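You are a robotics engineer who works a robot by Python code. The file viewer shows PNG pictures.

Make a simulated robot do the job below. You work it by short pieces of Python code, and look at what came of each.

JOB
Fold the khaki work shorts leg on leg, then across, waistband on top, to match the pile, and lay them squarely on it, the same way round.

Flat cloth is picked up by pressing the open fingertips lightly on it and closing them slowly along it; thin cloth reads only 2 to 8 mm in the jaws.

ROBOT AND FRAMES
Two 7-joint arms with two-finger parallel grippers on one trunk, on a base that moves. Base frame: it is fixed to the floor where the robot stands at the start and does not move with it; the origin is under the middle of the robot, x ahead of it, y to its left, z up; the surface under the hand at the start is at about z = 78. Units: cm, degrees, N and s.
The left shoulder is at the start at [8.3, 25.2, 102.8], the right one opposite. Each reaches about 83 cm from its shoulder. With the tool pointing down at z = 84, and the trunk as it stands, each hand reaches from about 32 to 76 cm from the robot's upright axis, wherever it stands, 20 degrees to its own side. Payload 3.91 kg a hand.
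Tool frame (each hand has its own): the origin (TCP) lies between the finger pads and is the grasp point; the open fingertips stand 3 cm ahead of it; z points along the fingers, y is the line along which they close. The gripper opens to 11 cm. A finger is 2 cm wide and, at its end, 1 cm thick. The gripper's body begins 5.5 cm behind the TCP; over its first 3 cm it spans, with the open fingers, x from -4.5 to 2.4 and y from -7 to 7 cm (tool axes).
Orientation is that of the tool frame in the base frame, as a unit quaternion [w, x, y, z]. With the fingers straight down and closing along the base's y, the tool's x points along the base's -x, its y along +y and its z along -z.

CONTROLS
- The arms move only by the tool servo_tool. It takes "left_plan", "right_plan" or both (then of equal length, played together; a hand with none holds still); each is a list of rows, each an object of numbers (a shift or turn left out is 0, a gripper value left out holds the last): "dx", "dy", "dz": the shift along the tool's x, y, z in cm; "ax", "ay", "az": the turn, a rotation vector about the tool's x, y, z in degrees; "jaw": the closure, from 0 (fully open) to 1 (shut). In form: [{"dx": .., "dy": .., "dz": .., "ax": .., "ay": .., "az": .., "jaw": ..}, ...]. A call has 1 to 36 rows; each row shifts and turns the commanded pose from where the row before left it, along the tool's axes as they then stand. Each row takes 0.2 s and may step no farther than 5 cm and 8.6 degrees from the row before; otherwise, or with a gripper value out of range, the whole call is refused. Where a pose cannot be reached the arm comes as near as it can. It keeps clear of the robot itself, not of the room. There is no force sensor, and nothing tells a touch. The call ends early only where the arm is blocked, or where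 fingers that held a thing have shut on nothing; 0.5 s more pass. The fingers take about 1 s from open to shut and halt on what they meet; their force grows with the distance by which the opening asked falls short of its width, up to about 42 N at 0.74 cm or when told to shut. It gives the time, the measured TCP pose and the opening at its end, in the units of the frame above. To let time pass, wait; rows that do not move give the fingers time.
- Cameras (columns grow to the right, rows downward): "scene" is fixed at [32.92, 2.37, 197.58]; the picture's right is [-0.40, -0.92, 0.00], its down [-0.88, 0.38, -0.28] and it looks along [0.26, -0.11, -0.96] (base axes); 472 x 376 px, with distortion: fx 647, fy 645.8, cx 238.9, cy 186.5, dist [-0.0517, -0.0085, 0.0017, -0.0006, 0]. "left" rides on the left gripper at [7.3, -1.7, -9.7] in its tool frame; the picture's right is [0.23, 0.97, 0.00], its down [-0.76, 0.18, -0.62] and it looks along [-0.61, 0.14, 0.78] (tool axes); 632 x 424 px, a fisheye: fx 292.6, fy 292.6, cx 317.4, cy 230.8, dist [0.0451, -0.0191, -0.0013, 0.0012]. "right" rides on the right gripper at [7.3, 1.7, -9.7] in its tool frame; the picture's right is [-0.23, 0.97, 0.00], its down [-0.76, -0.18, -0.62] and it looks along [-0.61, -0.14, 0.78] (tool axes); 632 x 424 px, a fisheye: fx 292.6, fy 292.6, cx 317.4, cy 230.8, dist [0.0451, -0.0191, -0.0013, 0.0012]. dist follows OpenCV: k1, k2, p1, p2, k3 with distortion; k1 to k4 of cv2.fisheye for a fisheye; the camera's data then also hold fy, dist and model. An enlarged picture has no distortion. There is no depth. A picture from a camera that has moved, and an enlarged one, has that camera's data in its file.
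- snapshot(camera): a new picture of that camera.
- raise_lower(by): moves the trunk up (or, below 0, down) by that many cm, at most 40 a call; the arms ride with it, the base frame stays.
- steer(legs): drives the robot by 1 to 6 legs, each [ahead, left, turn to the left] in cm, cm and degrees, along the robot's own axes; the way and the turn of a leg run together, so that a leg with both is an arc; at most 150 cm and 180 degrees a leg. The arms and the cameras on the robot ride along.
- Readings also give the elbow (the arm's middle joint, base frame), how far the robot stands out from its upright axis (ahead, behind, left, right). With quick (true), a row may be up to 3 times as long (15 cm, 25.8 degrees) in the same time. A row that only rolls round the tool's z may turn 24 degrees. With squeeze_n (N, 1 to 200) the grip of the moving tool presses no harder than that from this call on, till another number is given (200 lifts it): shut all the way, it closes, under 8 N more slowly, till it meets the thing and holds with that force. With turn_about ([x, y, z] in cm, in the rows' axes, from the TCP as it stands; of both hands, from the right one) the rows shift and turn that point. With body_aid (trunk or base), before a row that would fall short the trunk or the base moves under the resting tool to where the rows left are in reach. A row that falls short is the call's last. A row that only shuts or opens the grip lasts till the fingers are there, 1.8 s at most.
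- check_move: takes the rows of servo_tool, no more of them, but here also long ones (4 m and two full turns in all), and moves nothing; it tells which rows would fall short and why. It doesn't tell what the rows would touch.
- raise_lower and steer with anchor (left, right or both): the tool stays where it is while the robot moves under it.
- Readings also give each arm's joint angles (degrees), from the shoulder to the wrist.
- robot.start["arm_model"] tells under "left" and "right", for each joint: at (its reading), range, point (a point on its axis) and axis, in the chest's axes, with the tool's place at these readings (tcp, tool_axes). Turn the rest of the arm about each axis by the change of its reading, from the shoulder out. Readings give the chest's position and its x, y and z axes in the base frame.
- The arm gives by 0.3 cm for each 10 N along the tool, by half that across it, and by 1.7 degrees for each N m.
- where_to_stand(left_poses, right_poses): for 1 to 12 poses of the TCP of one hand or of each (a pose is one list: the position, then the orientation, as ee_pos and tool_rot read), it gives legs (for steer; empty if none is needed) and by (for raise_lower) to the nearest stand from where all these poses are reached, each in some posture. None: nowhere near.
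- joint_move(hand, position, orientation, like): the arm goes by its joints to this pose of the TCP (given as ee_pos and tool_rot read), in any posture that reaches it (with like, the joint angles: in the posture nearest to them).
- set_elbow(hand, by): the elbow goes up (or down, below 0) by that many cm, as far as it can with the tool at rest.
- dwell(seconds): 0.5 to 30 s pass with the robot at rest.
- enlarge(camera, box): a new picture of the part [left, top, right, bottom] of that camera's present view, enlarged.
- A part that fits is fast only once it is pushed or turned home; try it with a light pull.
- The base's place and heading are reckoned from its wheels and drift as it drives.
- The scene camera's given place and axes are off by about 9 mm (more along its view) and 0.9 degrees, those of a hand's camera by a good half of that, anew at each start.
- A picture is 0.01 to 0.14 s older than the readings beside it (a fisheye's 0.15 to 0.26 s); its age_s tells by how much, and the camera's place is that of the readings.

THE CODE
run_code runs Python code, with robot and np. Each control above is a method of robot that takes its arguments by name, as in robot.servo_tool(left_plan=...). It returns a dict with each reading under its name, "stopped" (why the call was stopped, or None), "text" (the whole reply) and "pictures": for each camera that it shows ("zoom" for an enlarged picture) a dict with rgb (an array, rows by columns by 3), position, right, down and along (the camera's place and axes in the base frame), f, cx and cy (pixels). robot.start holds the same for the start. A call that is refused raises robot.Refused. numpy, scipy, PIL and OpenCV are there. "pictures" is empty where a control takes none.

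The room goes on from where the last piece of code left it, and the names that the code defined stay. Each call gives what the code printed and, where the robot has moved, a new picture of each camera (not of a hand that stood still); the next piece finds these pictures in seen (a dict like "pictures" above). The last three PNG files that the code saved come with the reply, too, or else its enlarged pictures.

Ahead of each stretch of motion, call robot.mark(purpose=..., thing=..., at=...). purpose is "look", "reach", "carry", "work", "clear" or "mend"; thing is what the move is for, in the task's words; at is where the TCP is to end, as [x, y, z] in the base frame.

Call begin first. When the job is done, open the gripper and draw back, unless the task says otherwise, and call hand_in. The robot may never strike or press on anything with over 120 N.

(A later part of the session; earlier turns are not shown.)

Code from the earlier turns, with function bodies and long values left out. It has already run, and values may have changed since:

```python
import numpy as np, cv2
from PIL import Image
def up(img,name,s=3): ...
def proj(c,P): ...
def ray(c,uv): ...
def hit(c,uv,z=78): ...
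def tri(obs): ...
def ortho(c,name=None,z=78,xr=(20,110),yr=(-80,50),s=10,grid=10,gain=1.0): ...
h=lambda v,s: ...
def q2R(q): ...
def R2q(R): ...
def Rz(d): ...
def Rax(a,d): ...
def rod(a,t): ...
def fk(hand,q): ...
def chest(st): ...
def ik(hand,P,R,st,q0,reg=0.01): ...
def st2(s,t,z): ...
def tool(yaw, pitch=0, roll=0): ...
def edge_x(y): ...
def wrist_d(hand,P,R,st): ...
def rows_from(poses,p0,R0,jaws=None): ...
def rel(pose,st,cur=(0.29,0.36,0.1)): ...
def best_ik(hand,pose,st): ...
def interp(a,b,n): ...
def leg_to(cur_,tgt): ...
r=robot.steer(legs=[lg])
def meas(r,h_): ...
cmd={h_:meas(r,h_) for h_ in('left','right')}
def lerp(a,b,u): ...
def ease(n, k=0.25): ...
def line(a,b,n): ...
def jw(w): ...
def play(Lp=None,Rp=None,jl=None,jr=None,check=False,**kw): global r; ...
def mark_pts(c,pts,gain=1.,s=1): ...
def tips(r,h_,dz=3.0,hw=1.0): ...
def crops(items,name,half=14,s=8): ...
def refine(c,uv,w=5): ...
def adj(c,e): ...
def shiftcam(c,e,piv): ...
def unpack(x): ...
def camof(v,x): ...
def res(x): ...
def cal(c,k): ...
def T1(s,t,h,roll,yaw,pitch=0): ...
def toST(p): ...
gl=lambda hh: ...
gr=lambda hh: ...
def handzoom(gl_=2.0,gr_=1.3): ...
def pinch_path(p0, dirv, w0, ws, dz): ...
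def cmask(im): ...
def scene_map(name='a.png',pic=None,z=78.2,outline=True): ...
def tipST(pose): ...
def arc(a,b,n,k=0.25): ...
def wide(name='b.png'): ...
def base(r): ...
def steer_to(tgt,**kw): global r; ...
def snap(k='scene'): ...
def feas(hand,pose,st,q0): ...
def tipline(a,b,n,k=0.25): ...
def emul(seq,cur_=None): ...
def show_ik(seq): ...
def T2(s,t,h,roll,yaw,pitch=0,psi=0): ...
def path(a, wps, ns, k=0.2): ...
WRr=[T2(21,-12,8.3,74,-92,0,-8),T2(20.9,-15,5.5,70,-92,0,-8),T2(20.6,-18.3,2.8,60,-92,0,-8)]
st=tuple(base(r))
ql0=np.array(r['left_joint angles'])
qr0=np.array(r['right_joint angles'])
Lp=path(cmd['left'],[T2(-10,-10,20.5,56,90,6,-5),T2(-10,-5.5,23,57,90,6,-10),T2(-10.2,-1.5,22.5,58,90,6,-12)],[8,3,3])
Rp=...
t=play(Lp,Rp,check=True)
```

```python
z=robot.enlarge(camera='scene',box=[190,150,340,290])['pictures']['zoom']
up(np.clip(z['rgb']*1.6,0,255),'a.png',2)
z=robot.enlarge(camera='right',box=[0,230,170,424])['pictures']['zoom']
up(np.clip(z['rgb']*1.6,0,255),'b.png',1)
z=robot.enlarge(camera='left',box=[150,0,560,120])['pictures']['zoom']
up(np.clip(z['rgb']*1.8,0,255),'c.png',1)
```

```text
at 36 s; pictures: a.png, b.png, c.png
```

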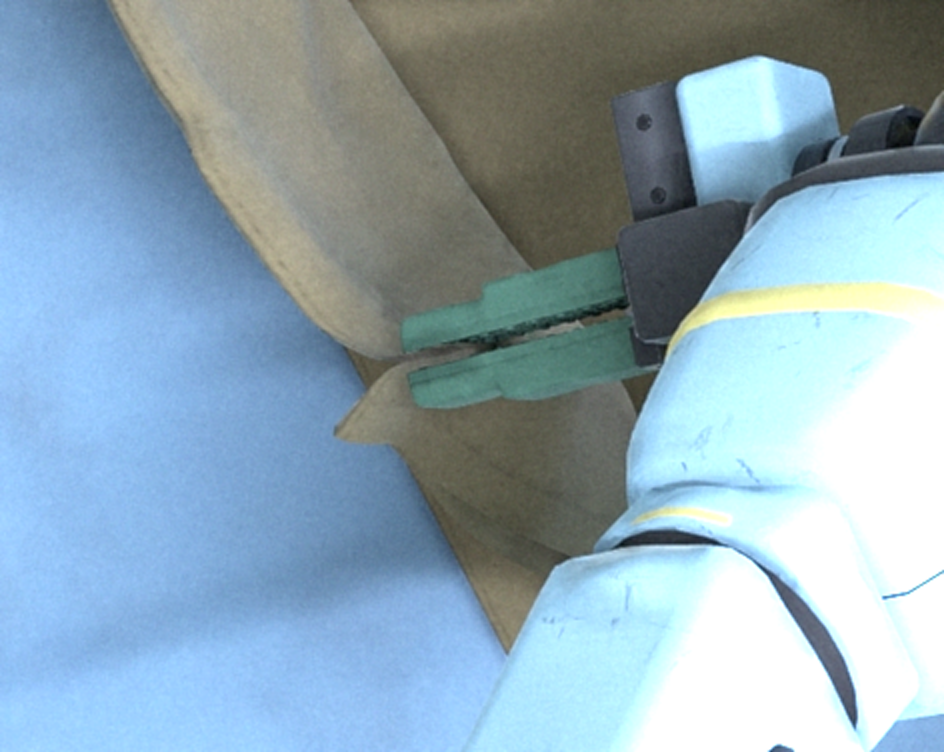

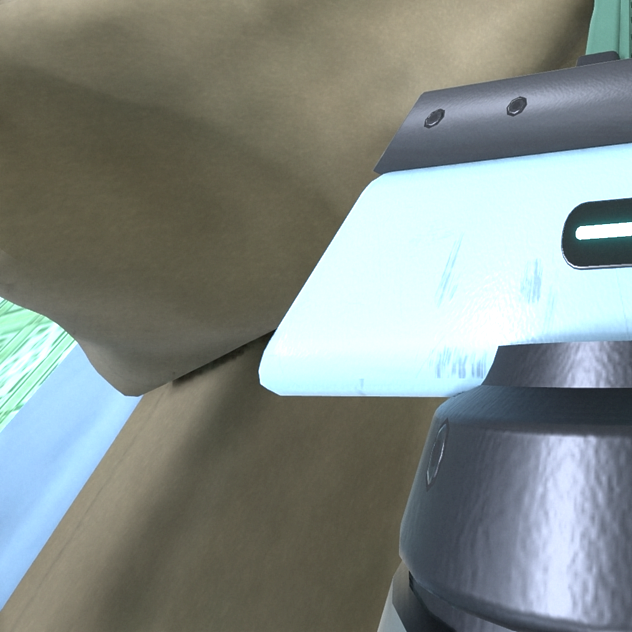

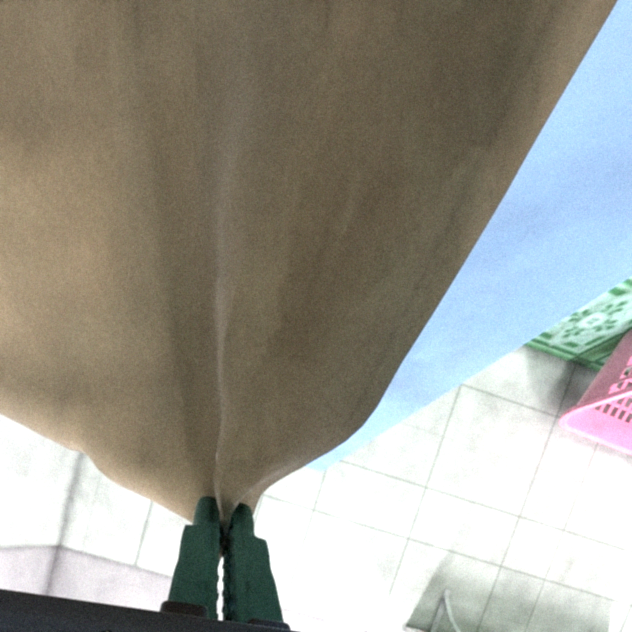

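```python
zz=cal(robot.enlarge(camera='right',box=[0,230,170,424])['pictures']['zoom'],'right')
for uv in ((135,397),(175,381),(275,328),(0,612),(143,398)):
    print(uv,[hit(zz,uv,z_)[0].round(1).tolist() for z_ in (78.3,79.3,81)])
print(zz['position'])
ortho(zz,'a.png',z=78.4,xr=(38,75),yr=(-40,0),s=20,grid=5,gain=1.6);
```

```text
(135, 397) [[44.4, -17.7, 78.3], [46.2, -18.1, 79.3], [49.1, -18.8, 81.0]]
(175, 381) [[47.1, -17.8, 78.3], [48.7, -18.2, 79.3], [51.5, -18.9, 81.0]]
(275, 328) [[53.4, -17.3, 78.3], [54.8, -17.7, 79.3], [57.0, -18.4, 81.0]]
(0, 612) [[44.6, -24.2, 78.3], [46.3, -24.3, 79.3], [49.2, -24.5, 81.0]]
(143, 398) [[45.2, -18.0, 78.3], [46.9, -18.4, 79.3], [49.8, -19.0, 81.0]]
[ 83.16237355 -26.59296818 100.73806928]
at 36 s; pictures: a.png
```

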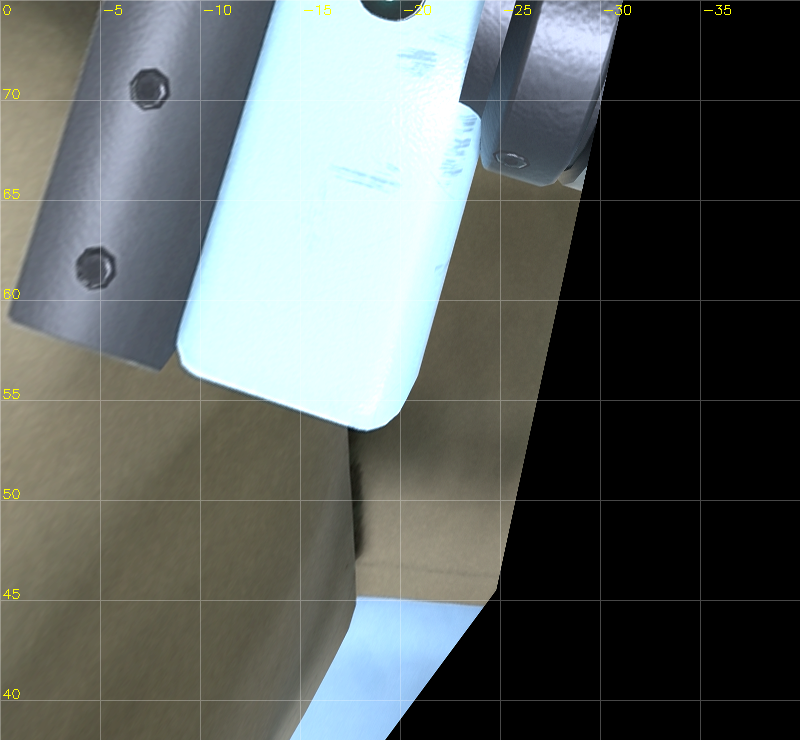

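```python
for roll in (56,52,48,44):
    Lp=path(cmd['left'],[T2(-10,-0.3,26.5,roll,90,6,-12)],[5])
    Rp=path(cmd['right'],[T2(20.7,-3,17.8,88,-92,0,-15)],[5])
    t=play(Lp,Rp,check=True)
    if 'every row' in t:
        print('roll',roll,[round(float(np.linalg.norm(tipST(a)-tipST(b))),1) for a,b in zip(Lp,Rp)])
        play(Lp,Rp); print(r['right_elbow'],r['left_elbow'])
        scene_map('a.png',snap())
        zz=cal(robot.enlarge(camera='right',box=[0,230,170,424])['pictures']['zoom'],'right')
        Image.fromarray(np.hstack([np.clip(zz['rgb']*1.6,0,255).astype(np.uint8),cv2.resize(ortho(zz,None,z=78.4,xr=(35,75),yr=(-40,0),s=16,grid=5,gain=1.6),(632,632))])).save('b.png')
        break
```

```text
left_plan 5 max step 0.96 0.45
right_plan 5 max step 0.66 0.23
every row is in reach
roll 56 [32.0, 32.0, 32.0, 32.0, 32.0]
t 37.7 stopped None base [13.81, -47.02, 16.6] chest [20.23, -45.09, 103.78]
left [ 53.62 -11.4  105.95] err [-0.02 -0.    0.08] [-0.23 -0.1   0.11] grip 0.41 [169.7, 27.9, -113.4, 119.4, -94.9, 112.7, -41.6]
right [ 84.17 -15.45  95.63] err [0.02 0.   0.03] [-0.12  0.16  0.07] grip 0.4 [108.8, 2.2, -66.5, 46.9, -50.5, 17.9, -63.9]
[59.7, -57.9, 94.9] [32.21, -1.4, 123.69]
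at 38 s; pictures: scene, right, left, a.png, b.png
```

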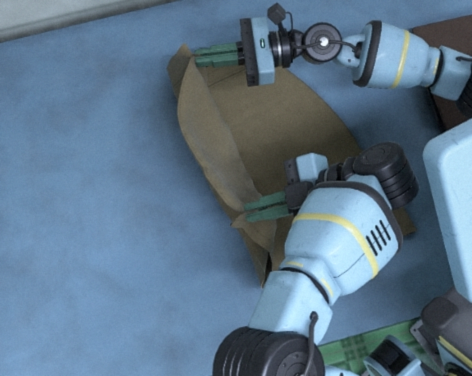

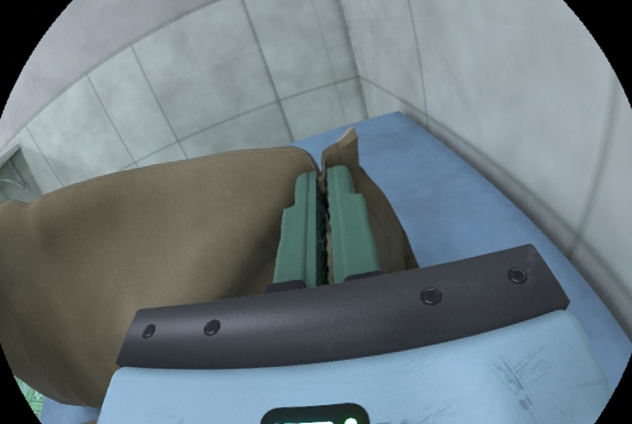

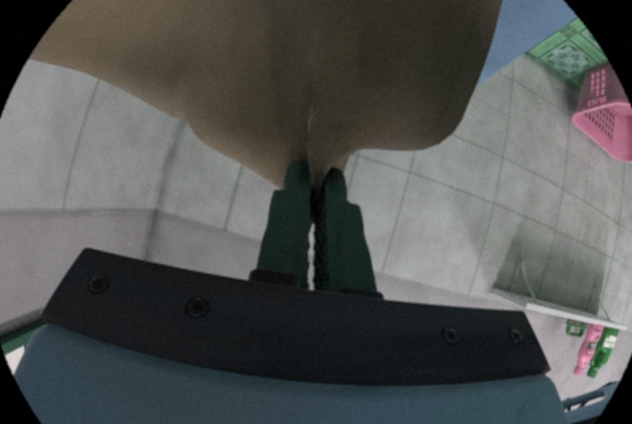

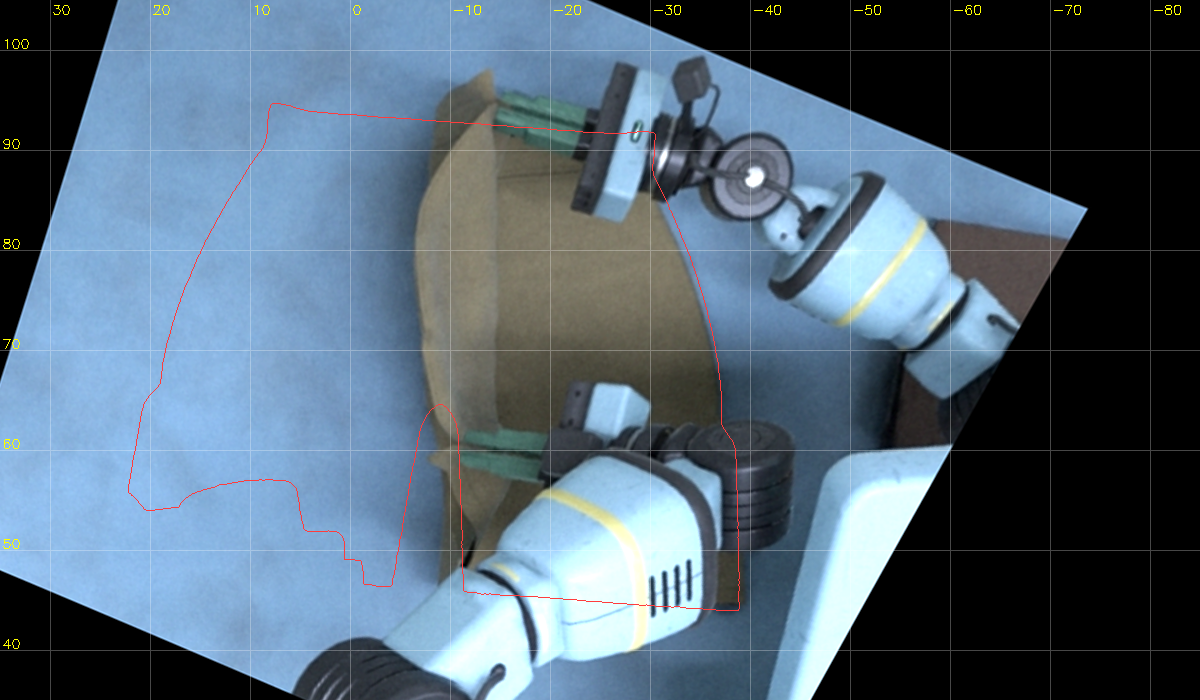

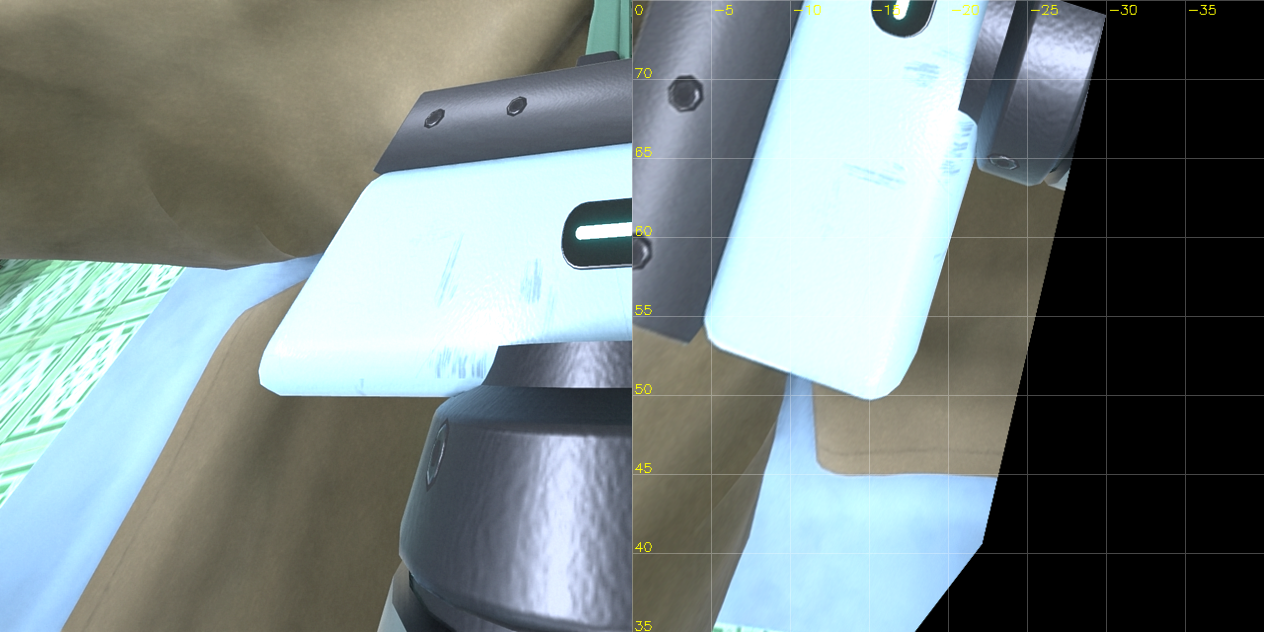

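```python
Lp=path(cmd['left'],[T2(-10.1,-2.0,23.2,56,90,6,-10),T2(-10.2,-9.8,15.5,55,90,6,-5),T2(-10.3,-17.3,8.3,51,90,5,0)],[3,6,6])
Rp=path(cmd['right'],[T2(20.8,-4.2,15.3,88,-92,0,-14),T2(20.9,-8,11.2,84,-92,0,-11),T2(21,-12,7.2,77,-92,0,-8)],[3,6,6])
print([round(float(np.linalg.norm(tipST(a)-tipST(b))),1) for a,b in zip(Lp,Rp)])
t=play(Lp,Rp,check=True)
if 'every row' in t:
    robot.mark(purpose='work',thing='khaki work shorts, fold leg on leg',at=[float(v) for v in Rp[-1][0]])
    play(Lp,Rp); print(r['right_elbow'],r['left_elbow'])
    scene_map('a.png',snap()); WR12,WL12=wide()
```

```text
[32.0, 32.0, 32.0, 31.9, 31.7, 31.6, 31.5, 31.5, 31.4, 31.5, 31.5, 31.6, 31.6, 31.7, 31.8]
left_plan 15 max step 2.06 1.16
right_plan 15 max step 1.03 1.43
every row is in reach
t 42.8 stopped None base [13.81, -47.02, 16.6] chest [20.22, -45.08, 103.87]
left [ 53.39 -28.4   87.93] err [-0.   -0.07  0.05] [-0.3  -0.14 -0.06] grip 0.41 [151.7, -6.6, -118.6, 105.1, -79.4, 104.5, -6.4]
right [ 84.59 -24.49  85.51] err [ 0.02 -0.03 -0.06] [ 0.07 -0.27 -0.02] grip 0.4 [102.1, 14.4, -68.0, 53.3, -51.4, 31.0, -66.9]
[60.29, -65.08, 91.41] [44.89, -18.1, 116.59]
at 43 s; pictures: scene, right, left, a.png, b.png
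```

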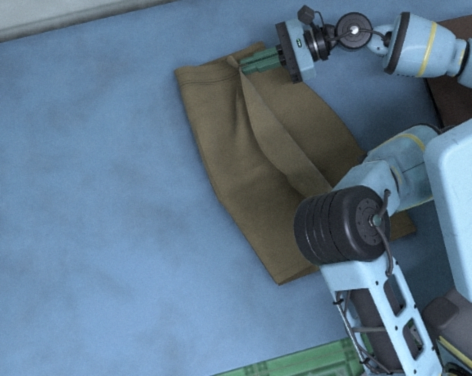

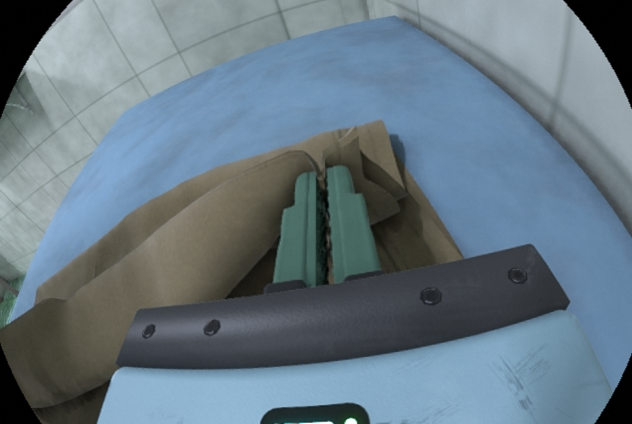

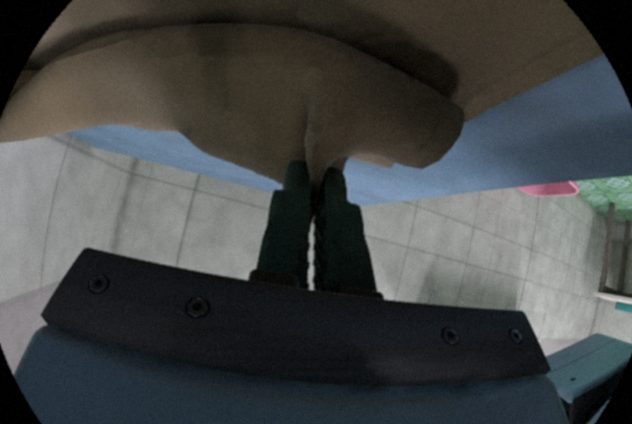

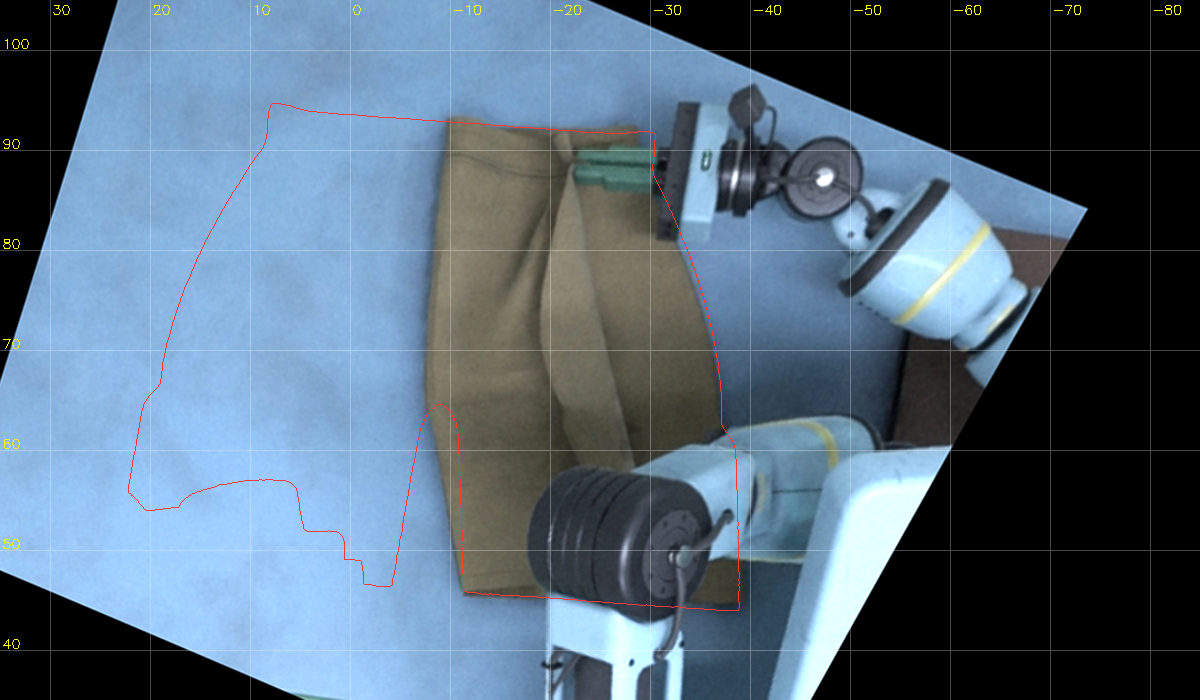

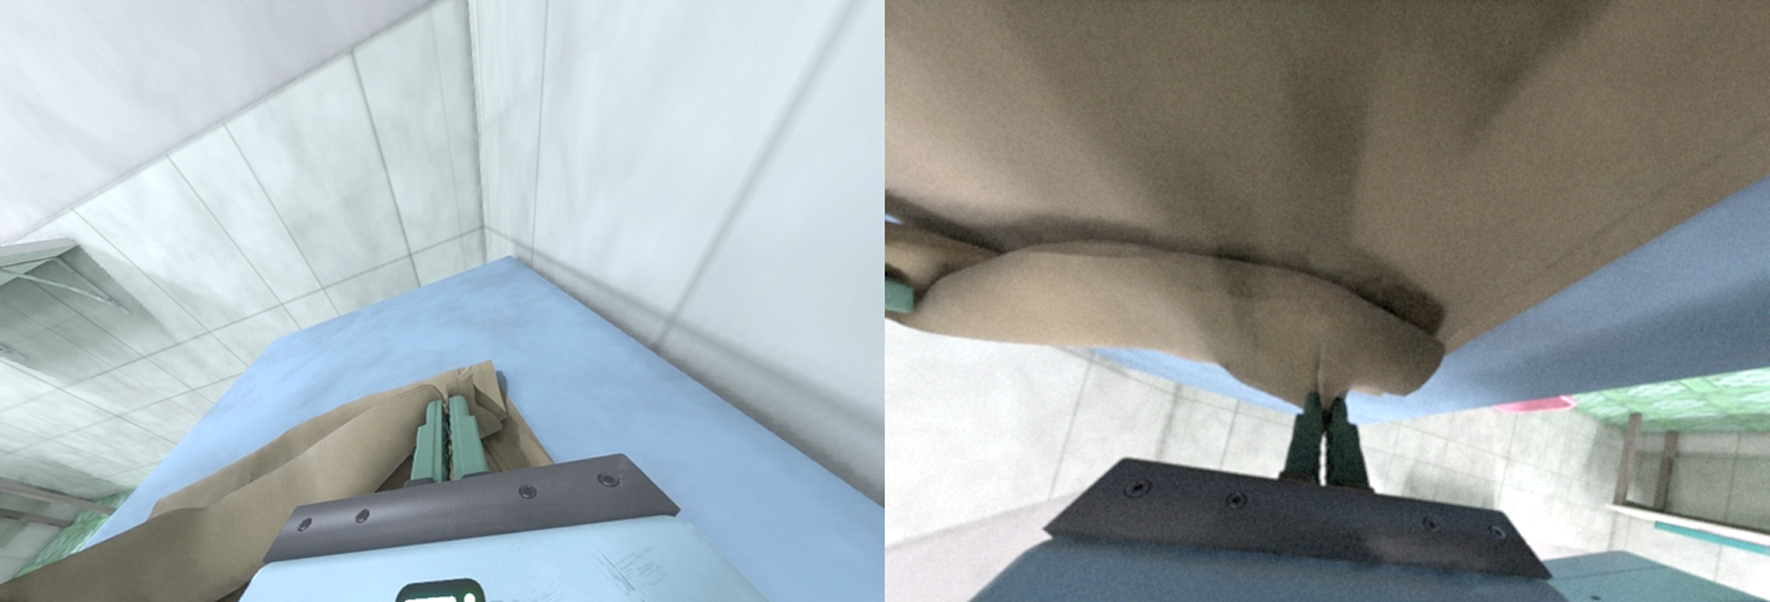

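```python
Lp=path(cmd['left'],[T2(-10.5,-23.3,3.8,44,90,3,0)],[7])
Rp=path(cmd['right'],[T2(21,-16.5,3.6,63,-92,0,-8)],[7])
print([round(float(np.linalg.norm(tipST(a)-tipST(b))),1) for a,b in zip(Lp,Rp)])
for p in (Lp[-1],): print('left cam corner',(p[0]+p[1]@np.array([9.5,-1.7,-7.7])).round(1))
t=play(Lp,Rp,check=True)
if 'every row' in t:
    play(Lp,Rp); print(r['right_elbow'],r['left_elbow'])
    scene_map('a.png',snap()); WR13,WL13=wide()
```

```text
[31.8, 31.9, 31.9, 32.0, 32.1, 32.2, 32.2]
left cam corner [ 54.5 -46.3  82.7]
left_plan 7 max step 1.15 1.17
right_plan 7 max step 0.83 2.25
every row is in reach
t 45.3 stopped None base [13.81, -47.02, 16.6] chest [20.25, -45.08, 103.76]
left [ 53.15 -34.12  83.7 ] err [ 0.07 -0.04  0.04] [-0.01  0.07 -0.02] grip 0.41 [140.7, -10.5, -112.6, 98.4, -82.8, 106.6, -4.2]
right [ 84.58 -28.69  82.65] err [ 0.09  0.03 -0.01] [ 0.03 -0.02  0.17] grip 0.4 [108.9, 20.9, -81.3, 58.7, -57.9, 33.6, -51.5]
[61.49, -68.38, 94.49] [47.0, -19.91, 110.59]
at 45 s; pictures: scene, right, left, a.png, b.png
```

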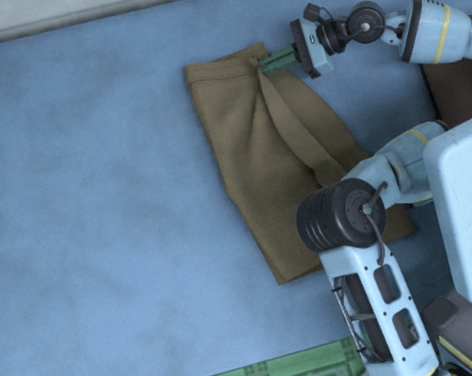

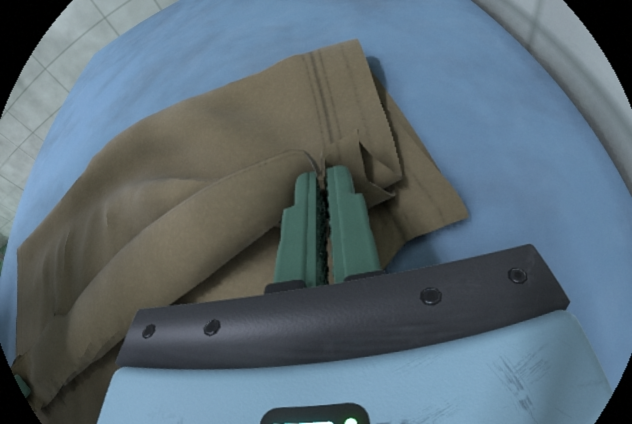

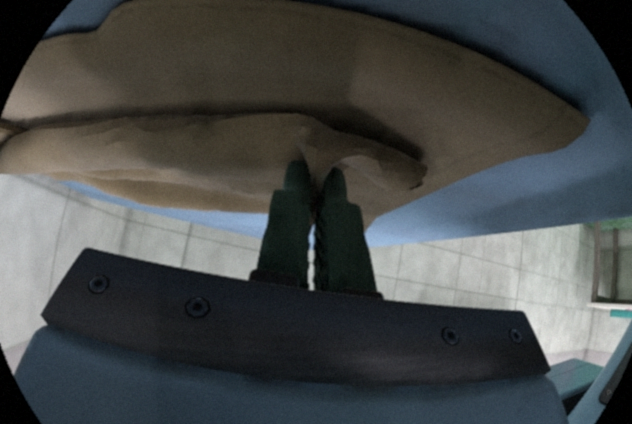

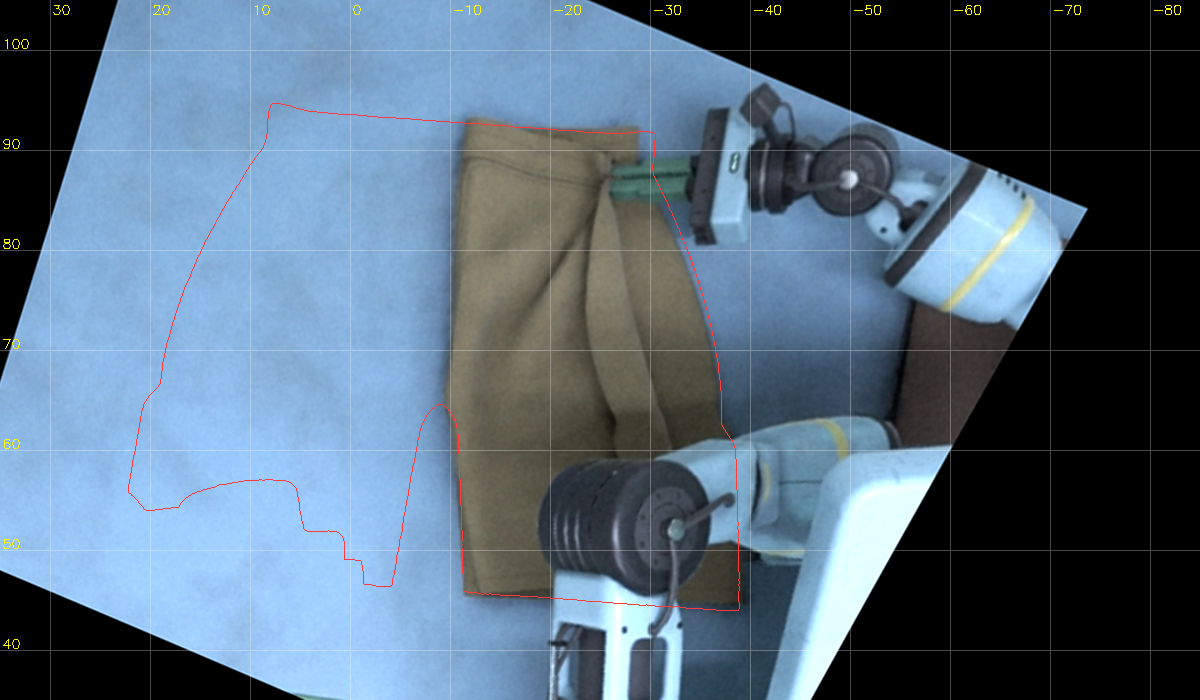

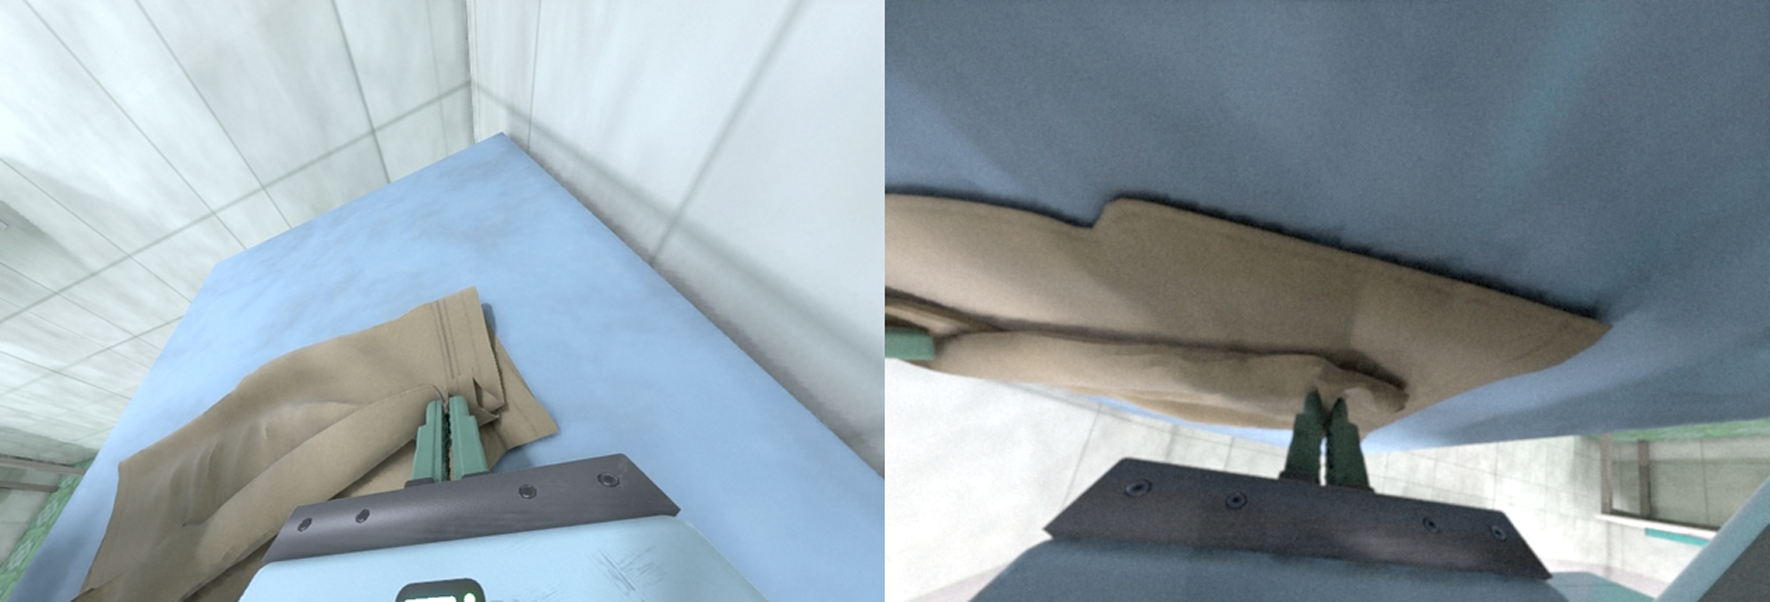

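```python
Lp=path(cmd['left'],[T2(-11.2,-23.5,4.2,44,90,3,0),T2(-11.5,-27,7,32,90,3,0),T2(-11,-29,12,16,90,3,0)],[4,4,4])
Rp=path(cmd['right'],[T2(21.8,-16.6,3.9,63,-92,0,-8),T2(22,-21,6.5,54,-92,0,-8),T2(20.5,-24,11,38,-92,0,-6)],[4,4,4])
js=[jw(w) for w in (1.5,3,4.5,6,7,7,7,7,7,7,7,7)]
t=play(Lp,Rp,js,js,check=True)
if 'every row' in t:
    robot.mark(purpose='clear',thing='khaki work shorts',at=[float(v) for v in Rp[-1][0]])
    play(Lp,Rp,js,js); print(r['right_elbow'],r['left_elbow'])
    scene_map('a.png',snap()); WR14,WL14=wide()
```

```text
left_plan 12 max step 1.57 4.51
right_plan 12 max step 1.65 4.54
every row is in reach
t 48.4 stopped None base [13.81, -47.02, 16.6] chest [20.25, -45.1, 103.76]
left [ 52.46 -38.56  92.61] err [ 0.04 -0.06  0.03] [-0.02  0.09  0.21] grip 7.04 [145.2, 1.1, -94.3, 103.6, -75.4, 97.1, -7.4]
right [ 83.94 -35.48  91.06] err [-0.04 -0.09 -0.  ] [ 0.08 -0.25  0.08] grip 7.02 [130.8, 25.0, -96.1, 63.6, -63.6, 56.4, -31.5]
[62.32, -70.6, 105.91] [45.09, -13.71, 114.3]
at 48 s; pictures: scene, right, left, a.png, b.png
```

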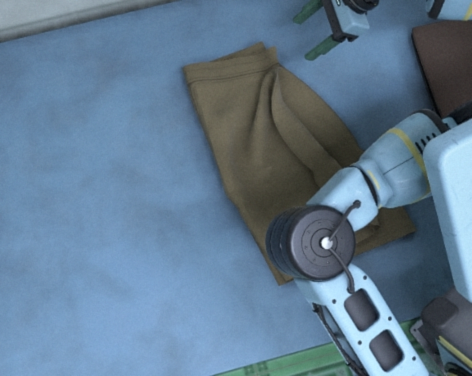

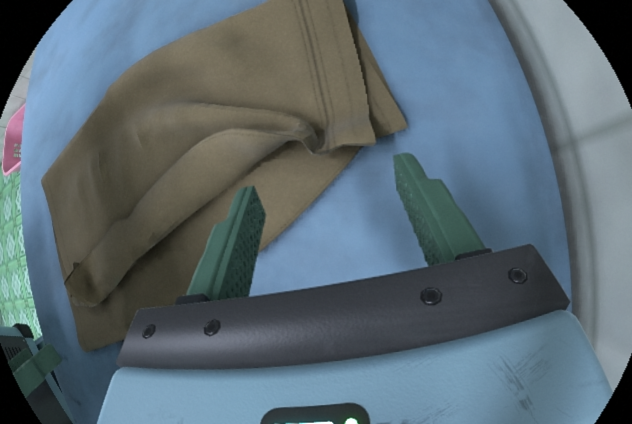

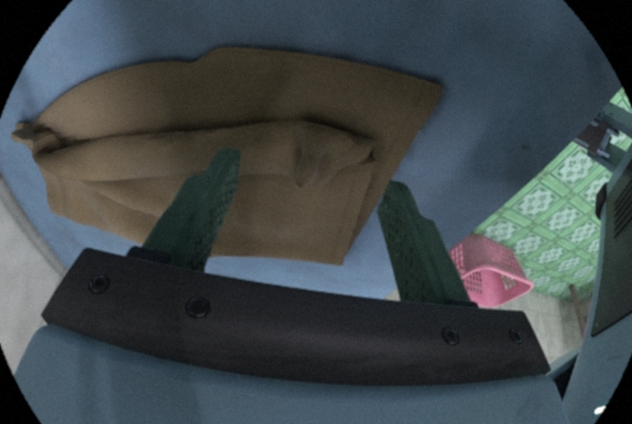

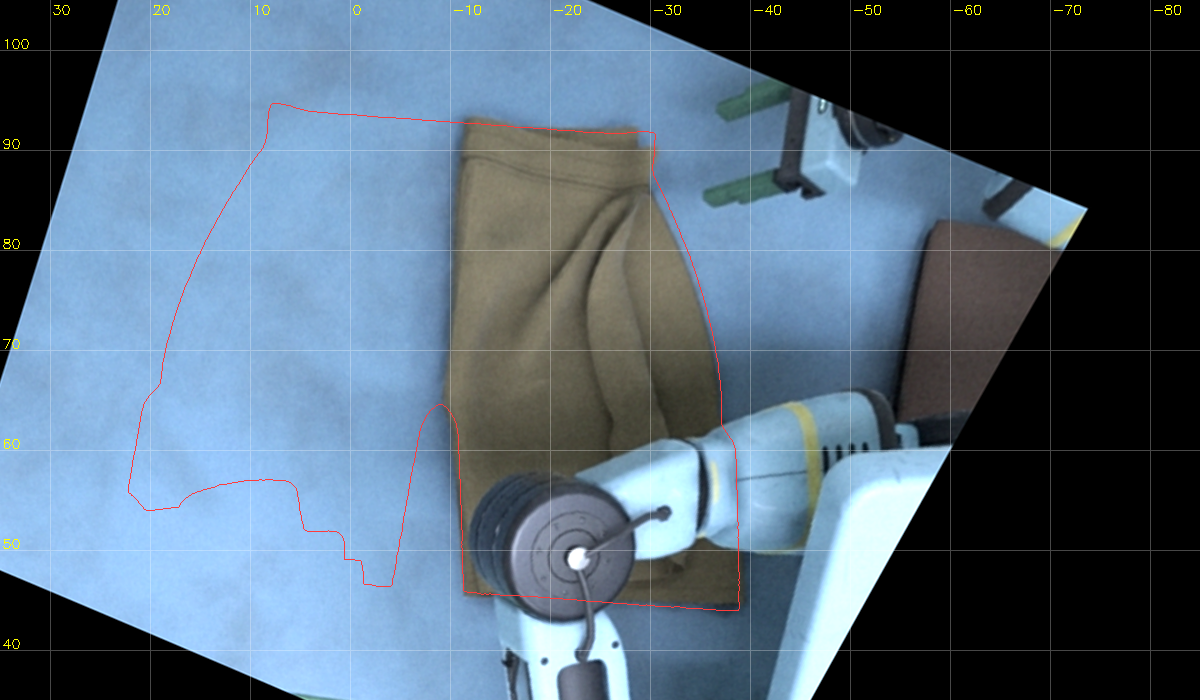

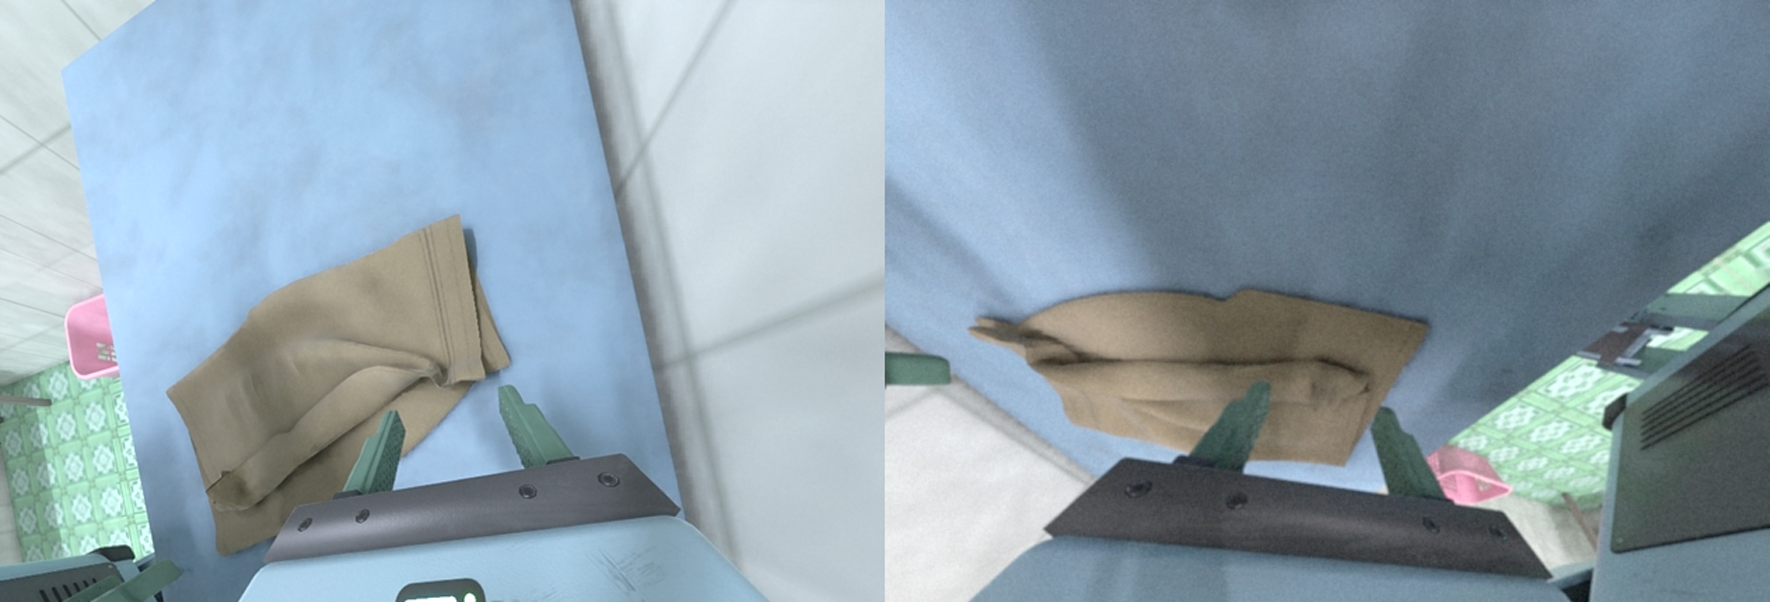

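```python
P14=dict(seen)
za=robot.enlarge(camera='right',box=[30,150,230,360])['pictures']['zoom']
zb=robot.enlarge(camera='right',box=[160,50,420,250])['pictures']['zoom']
zc=robot.enlarge(camera='left',box=[230,60,460,270])['pictures']['zoom']
br=lambda c,g=0.8:np.clip(255*(c['rgb'].astype(float)/np.percentile(c['rgb'],99))**g,0,255).astype(np.uint8)
Image.fromarray(np.hstack([br(za),br(zb),br(zc)])).save('a.png')
Image.fromarray(np.hstack([ortho(cal(P14['right'],'right'),None,z=80,xr=(40,96),yr=(-45,-5),s=15,grid=5,gain=1.6),ortho(cal(P14['left'],'left'),None,z=80,xr=(40,96),yr=(-45,-5),s=15,grid=5,gain=2.2),ortho(cal(P14['scene'],'scene'),None,z=80,xr=(40,96),yr=(-45,-5),s=15,grid=5,gain=1.8)])).save('b.png')
```

```text
at 48 s; pictures: a.png, b.png
```

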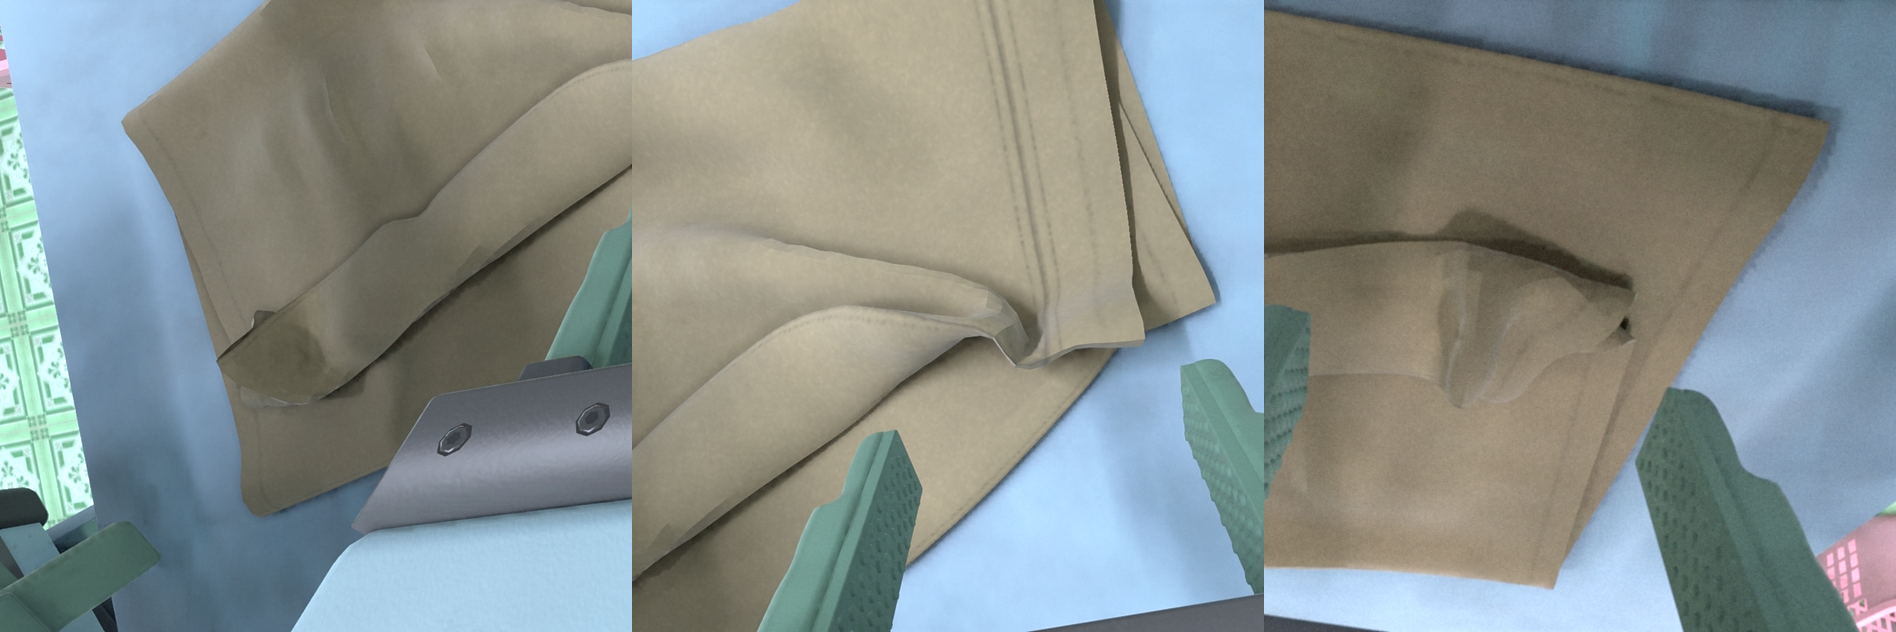

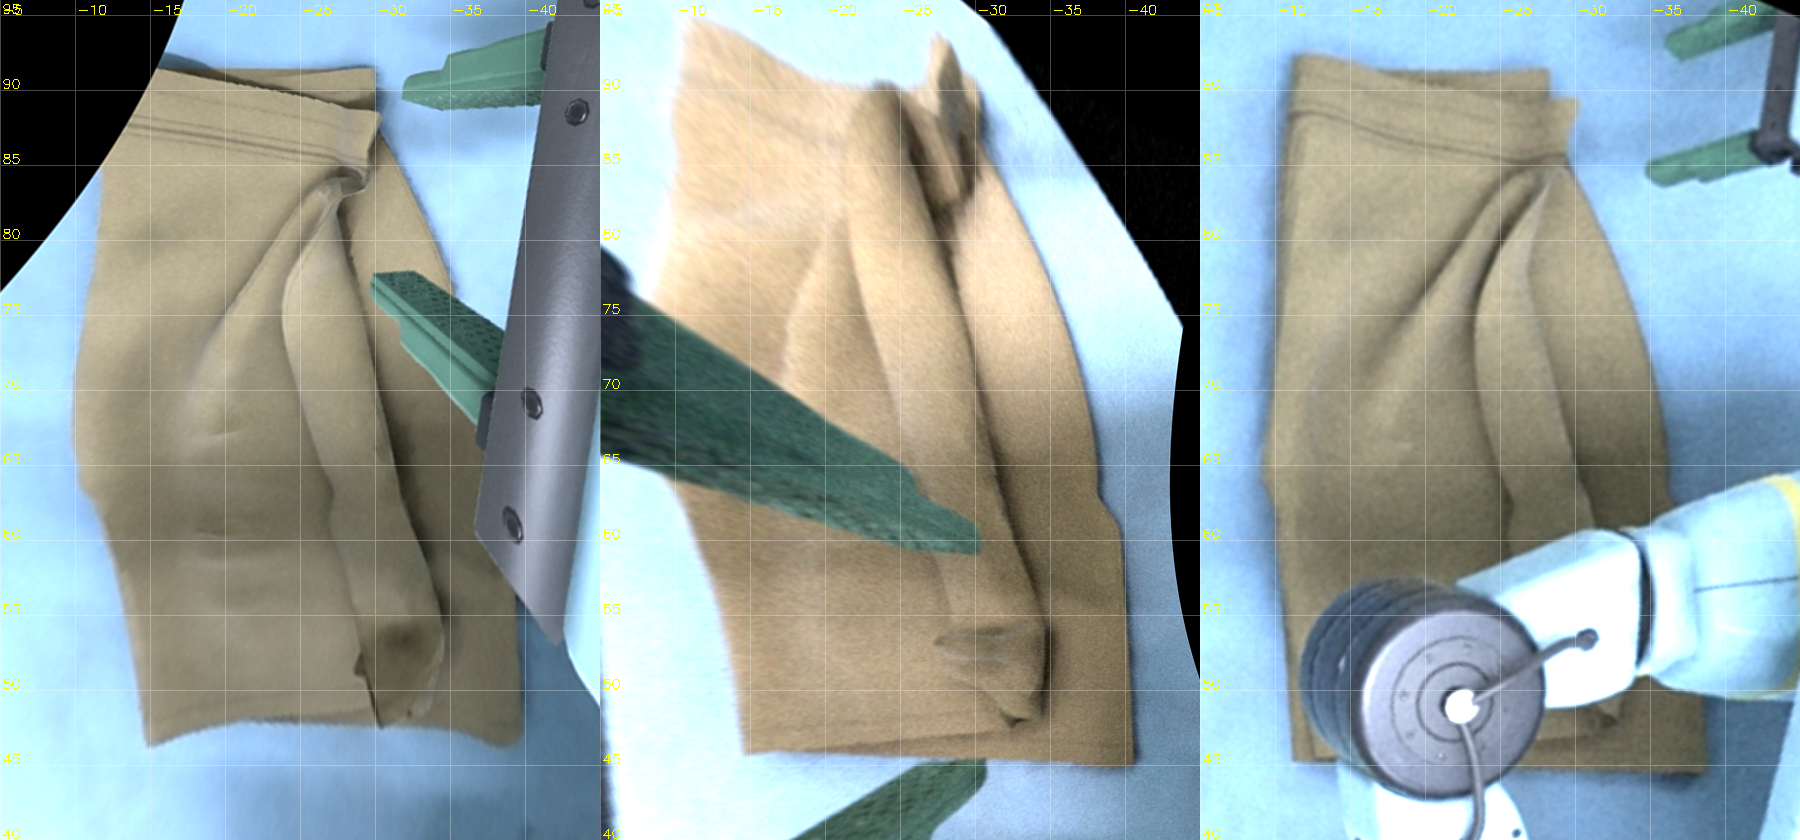

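```python
def track(a,keys,n):
    # keys: list of (fraction, s,t,h,roll,yaw,pitch,psi); smooth interpolation of the parameters
    from scipy.interpolate import PchipInterpolator
    K=np.array([[0]+list(a)]+[list(k) for k in keys],float)
    f=PchipInterpolator(np.r_[-0.5,K[:,0],1.5],np.vstack([K[0,1:],K[:,1:],K[-1,1:]]))
    return [T2(*f(u)) for u in np.arange(1,n+1)/n]
def lin(a,keys,n):
    K=np.array([[0]+list(a)]+[list(k) for k in keys],float); us=np.arange(1,n+1)/n
    V_=np.array([np.interp(us,K[:,0],K[:,j]) for j in range(1,K.shape[1])]).T
    return [T2(*v) for v in V_]
parL=(-11,-29,12,16,90,3,0); parR=(20.5,-24,11,38,-92,0,-6)
n=25
Lp=lin(parL,[(0.25,-9.5,-17,12,3,135,2,0),(0.5,-8,-7,11,-10,180,1,0),(0.75,-6.8,-5,8,-24,225,0,0),(1,-6.3,-6.2,3.2,-38,270,0,0)],n)
Rp=track(parR,[(0.35,13,-24,11,22,-91,0,-4),(0.75,-3,-20,8.5,6,-90,0,0),(1,-6.3,-15.6,4,2,-90,0,0)],n)
jl=[jw(7+2.5*min(1,(i+1)/8)) for i in range(n)]
t=play(Lp,Rp,jl,jl,check=True)
st=tuple(base(r)); show_ik([(Lp[i],Rp[i],st,1) for i in (4,8,12,16,20,24)])
```

```text
left_plan 25 max step 2.04 7.6
right_plan 25 max step 2.02 2.47
every row is in reach
L [144  23 -96 112 -76  90  15] 0.0 0.0 el [ 40.  -2. 113.] wr [ 53. -30. 112.] | R [ 134   22 -100   66  -66   61  -25] 0.0 0.0 el [ 62. -70. 108.] wr [ 80. -45. 108.] d 27.5
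L [143  37 -97 111 -75  85  30] 0.0 0.0 el [ 35.   4. 111.] wr [ 55. -20. 111.] | R [ 139   20 -103   73  -68   66  -17] 0.0 0.0 el [ 61. -69. 110.] wr [ 76. -41. 109.] d 24.4
L [141  46 -99 106 -70  82  43] 0.0 0.0 el [ 31.   7. 109.] wr [ 56. -11. 110.] | R [ 143   17 -106   83  -69   69   -8] 0.0 0.0 el [ 61. -67. 112.] wr [ 69. -38. 109.] d 21.3
L [ 138   49 -101  101  -64   77   63] 0.0 0.0 el [ 30.   8. 108.] wr [ 57.  -7. 107.] | R [ 145   10 -107   89  -69   70    2] 0.0 0.0 el [ 60. -63. 114.] wr [ 63. -33. 109.] d 16.5
L [ 134   51 -103   97  -57   72   83] 0.0 0.0 el [ 30.   9. 106.] wr [ 58.  -4. 103.] | R [ 144    2 -108   86  -69   71    6] 0.0 0.0 el [ 59. -59. 113.] wr [ 59. -29. 106.] d 12.9
L [ 130   51 -106   93  -49   66  102] 0.0 0.0 el [ 30.   9. 104.] wr [58. -1. 98.] | R [ 141   -4 -109   81  -69   71    7] 0.0 0.0 el [ 58. -55. 111.] wr [ 58. -25. 104.] d 9.4
at 48 s; pictures: scene
```

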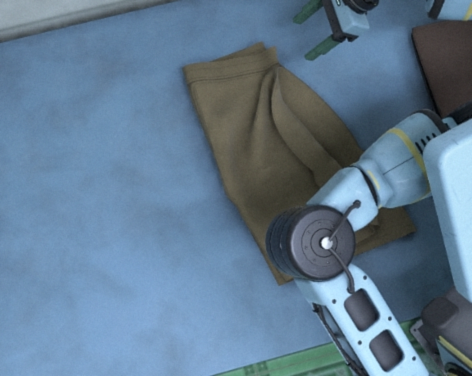

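```python
def hand_cloud(pose,h_,w=11):
    pts=[]
    for x in np.linspace(-4.5,2.4,5):
        for y in np.linspace(-7.5,7.5,9):
            for z in (-5.5,-8.5,-11.5): pts.append((x,y,z))
    for a_ in np.linspace(0,6.28,12):
        for z in (-13,-16,-19,-22): pts.append((4.8*np.cos(a_),4.8*np.sin(a_),z))
    cy=-1.7 if h_=='left' else 1.7
    for x in (5.5,7.5,9.5):
        for y in (-2,0,2):
            for z in (-8,-10,-12,-14): pts.append((x,cy+y,z))
    for y in (-w/2-.6,w/2+.6):
        for z in np.linspace(-5,3,5):
            for x in (-1,1): pts.append((x,y,z))
    return pose[0]+np.array(pts)@pose[1].T
from scipy.spatial.distance import cdist
def gaps(Lp,Rp,wl=9.5,wr=9.5): return [round(float(cdist(hand_cloud(a,'left',wl),hand_cloud(b,'right',wr)).min()),1) for a,b in zip(Lp,Rp)]
Lp2=path(Lp[-1],[T2(-6.3,-6.2,1.35,-38,270)],[3]); Rp2=path(Rp[-1],[T2(-6.3,-15.6,1.9,2,-90)],[3])
print(gaps(Lp+Lp2,Rp+Rp2)); print('lowest',[round(float(hand_cloud(a,'left')[:,2].min()),1) for a in (Lp+Lp2)[-6:]])
if min(gaps(Lp+Lp2,Rp+Rp2))>1.5:
    robot.mark(purpose='mend',thing='khaki work shorts, brush the turned-back side strip flat',at=[float(v) for v in Rp2[-1][0]])
    play(Lp+Lp2,Rp+Rp2,jl+[jl[-1]]*3,jl+[jl[-1]]*3)
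    scene_map('b.png',snap()); handzoom()
```

```text
[15.5, 15.0, 14.5, 12.9, 11.3, 10.1, 9.9, 9.9, 10.3, 11.7, 12.2, 11.4, 10.8, 9.6, 7.4, 6.2, 5.3, 4.0, 2.8, 2.5, 2.1, 1.6, 2.0, 2.5, 3.3, 3.2, 3.2, 3.1]
lowest [81.1, 80.6, 80.3, 79.7, 79.0, 78.4]
t 54.4 stopped None base [13.81, -47.02, 16.6] chest [20.17, -45.11, 103.85]
left [ 57.94 -13.19  81.64] err [-0.04 -0.01  0.23] [-0.31 -0.06  0.42] grip 9.54 [127.9, 50.5, -105.7, 93.9, -50.0, 64.5, 101.7]
right [ 57.62 -24.57  82.56] err [-0.04 -0.05 -0.04] [ 0.02 -0.22 -0.02] grip 9.52 [140.0, -3.8, -111.2, 82.8, -71.0, 68.8, 8.8]
at 54 s; pictures: scene, right, left, b.png, a.png
```

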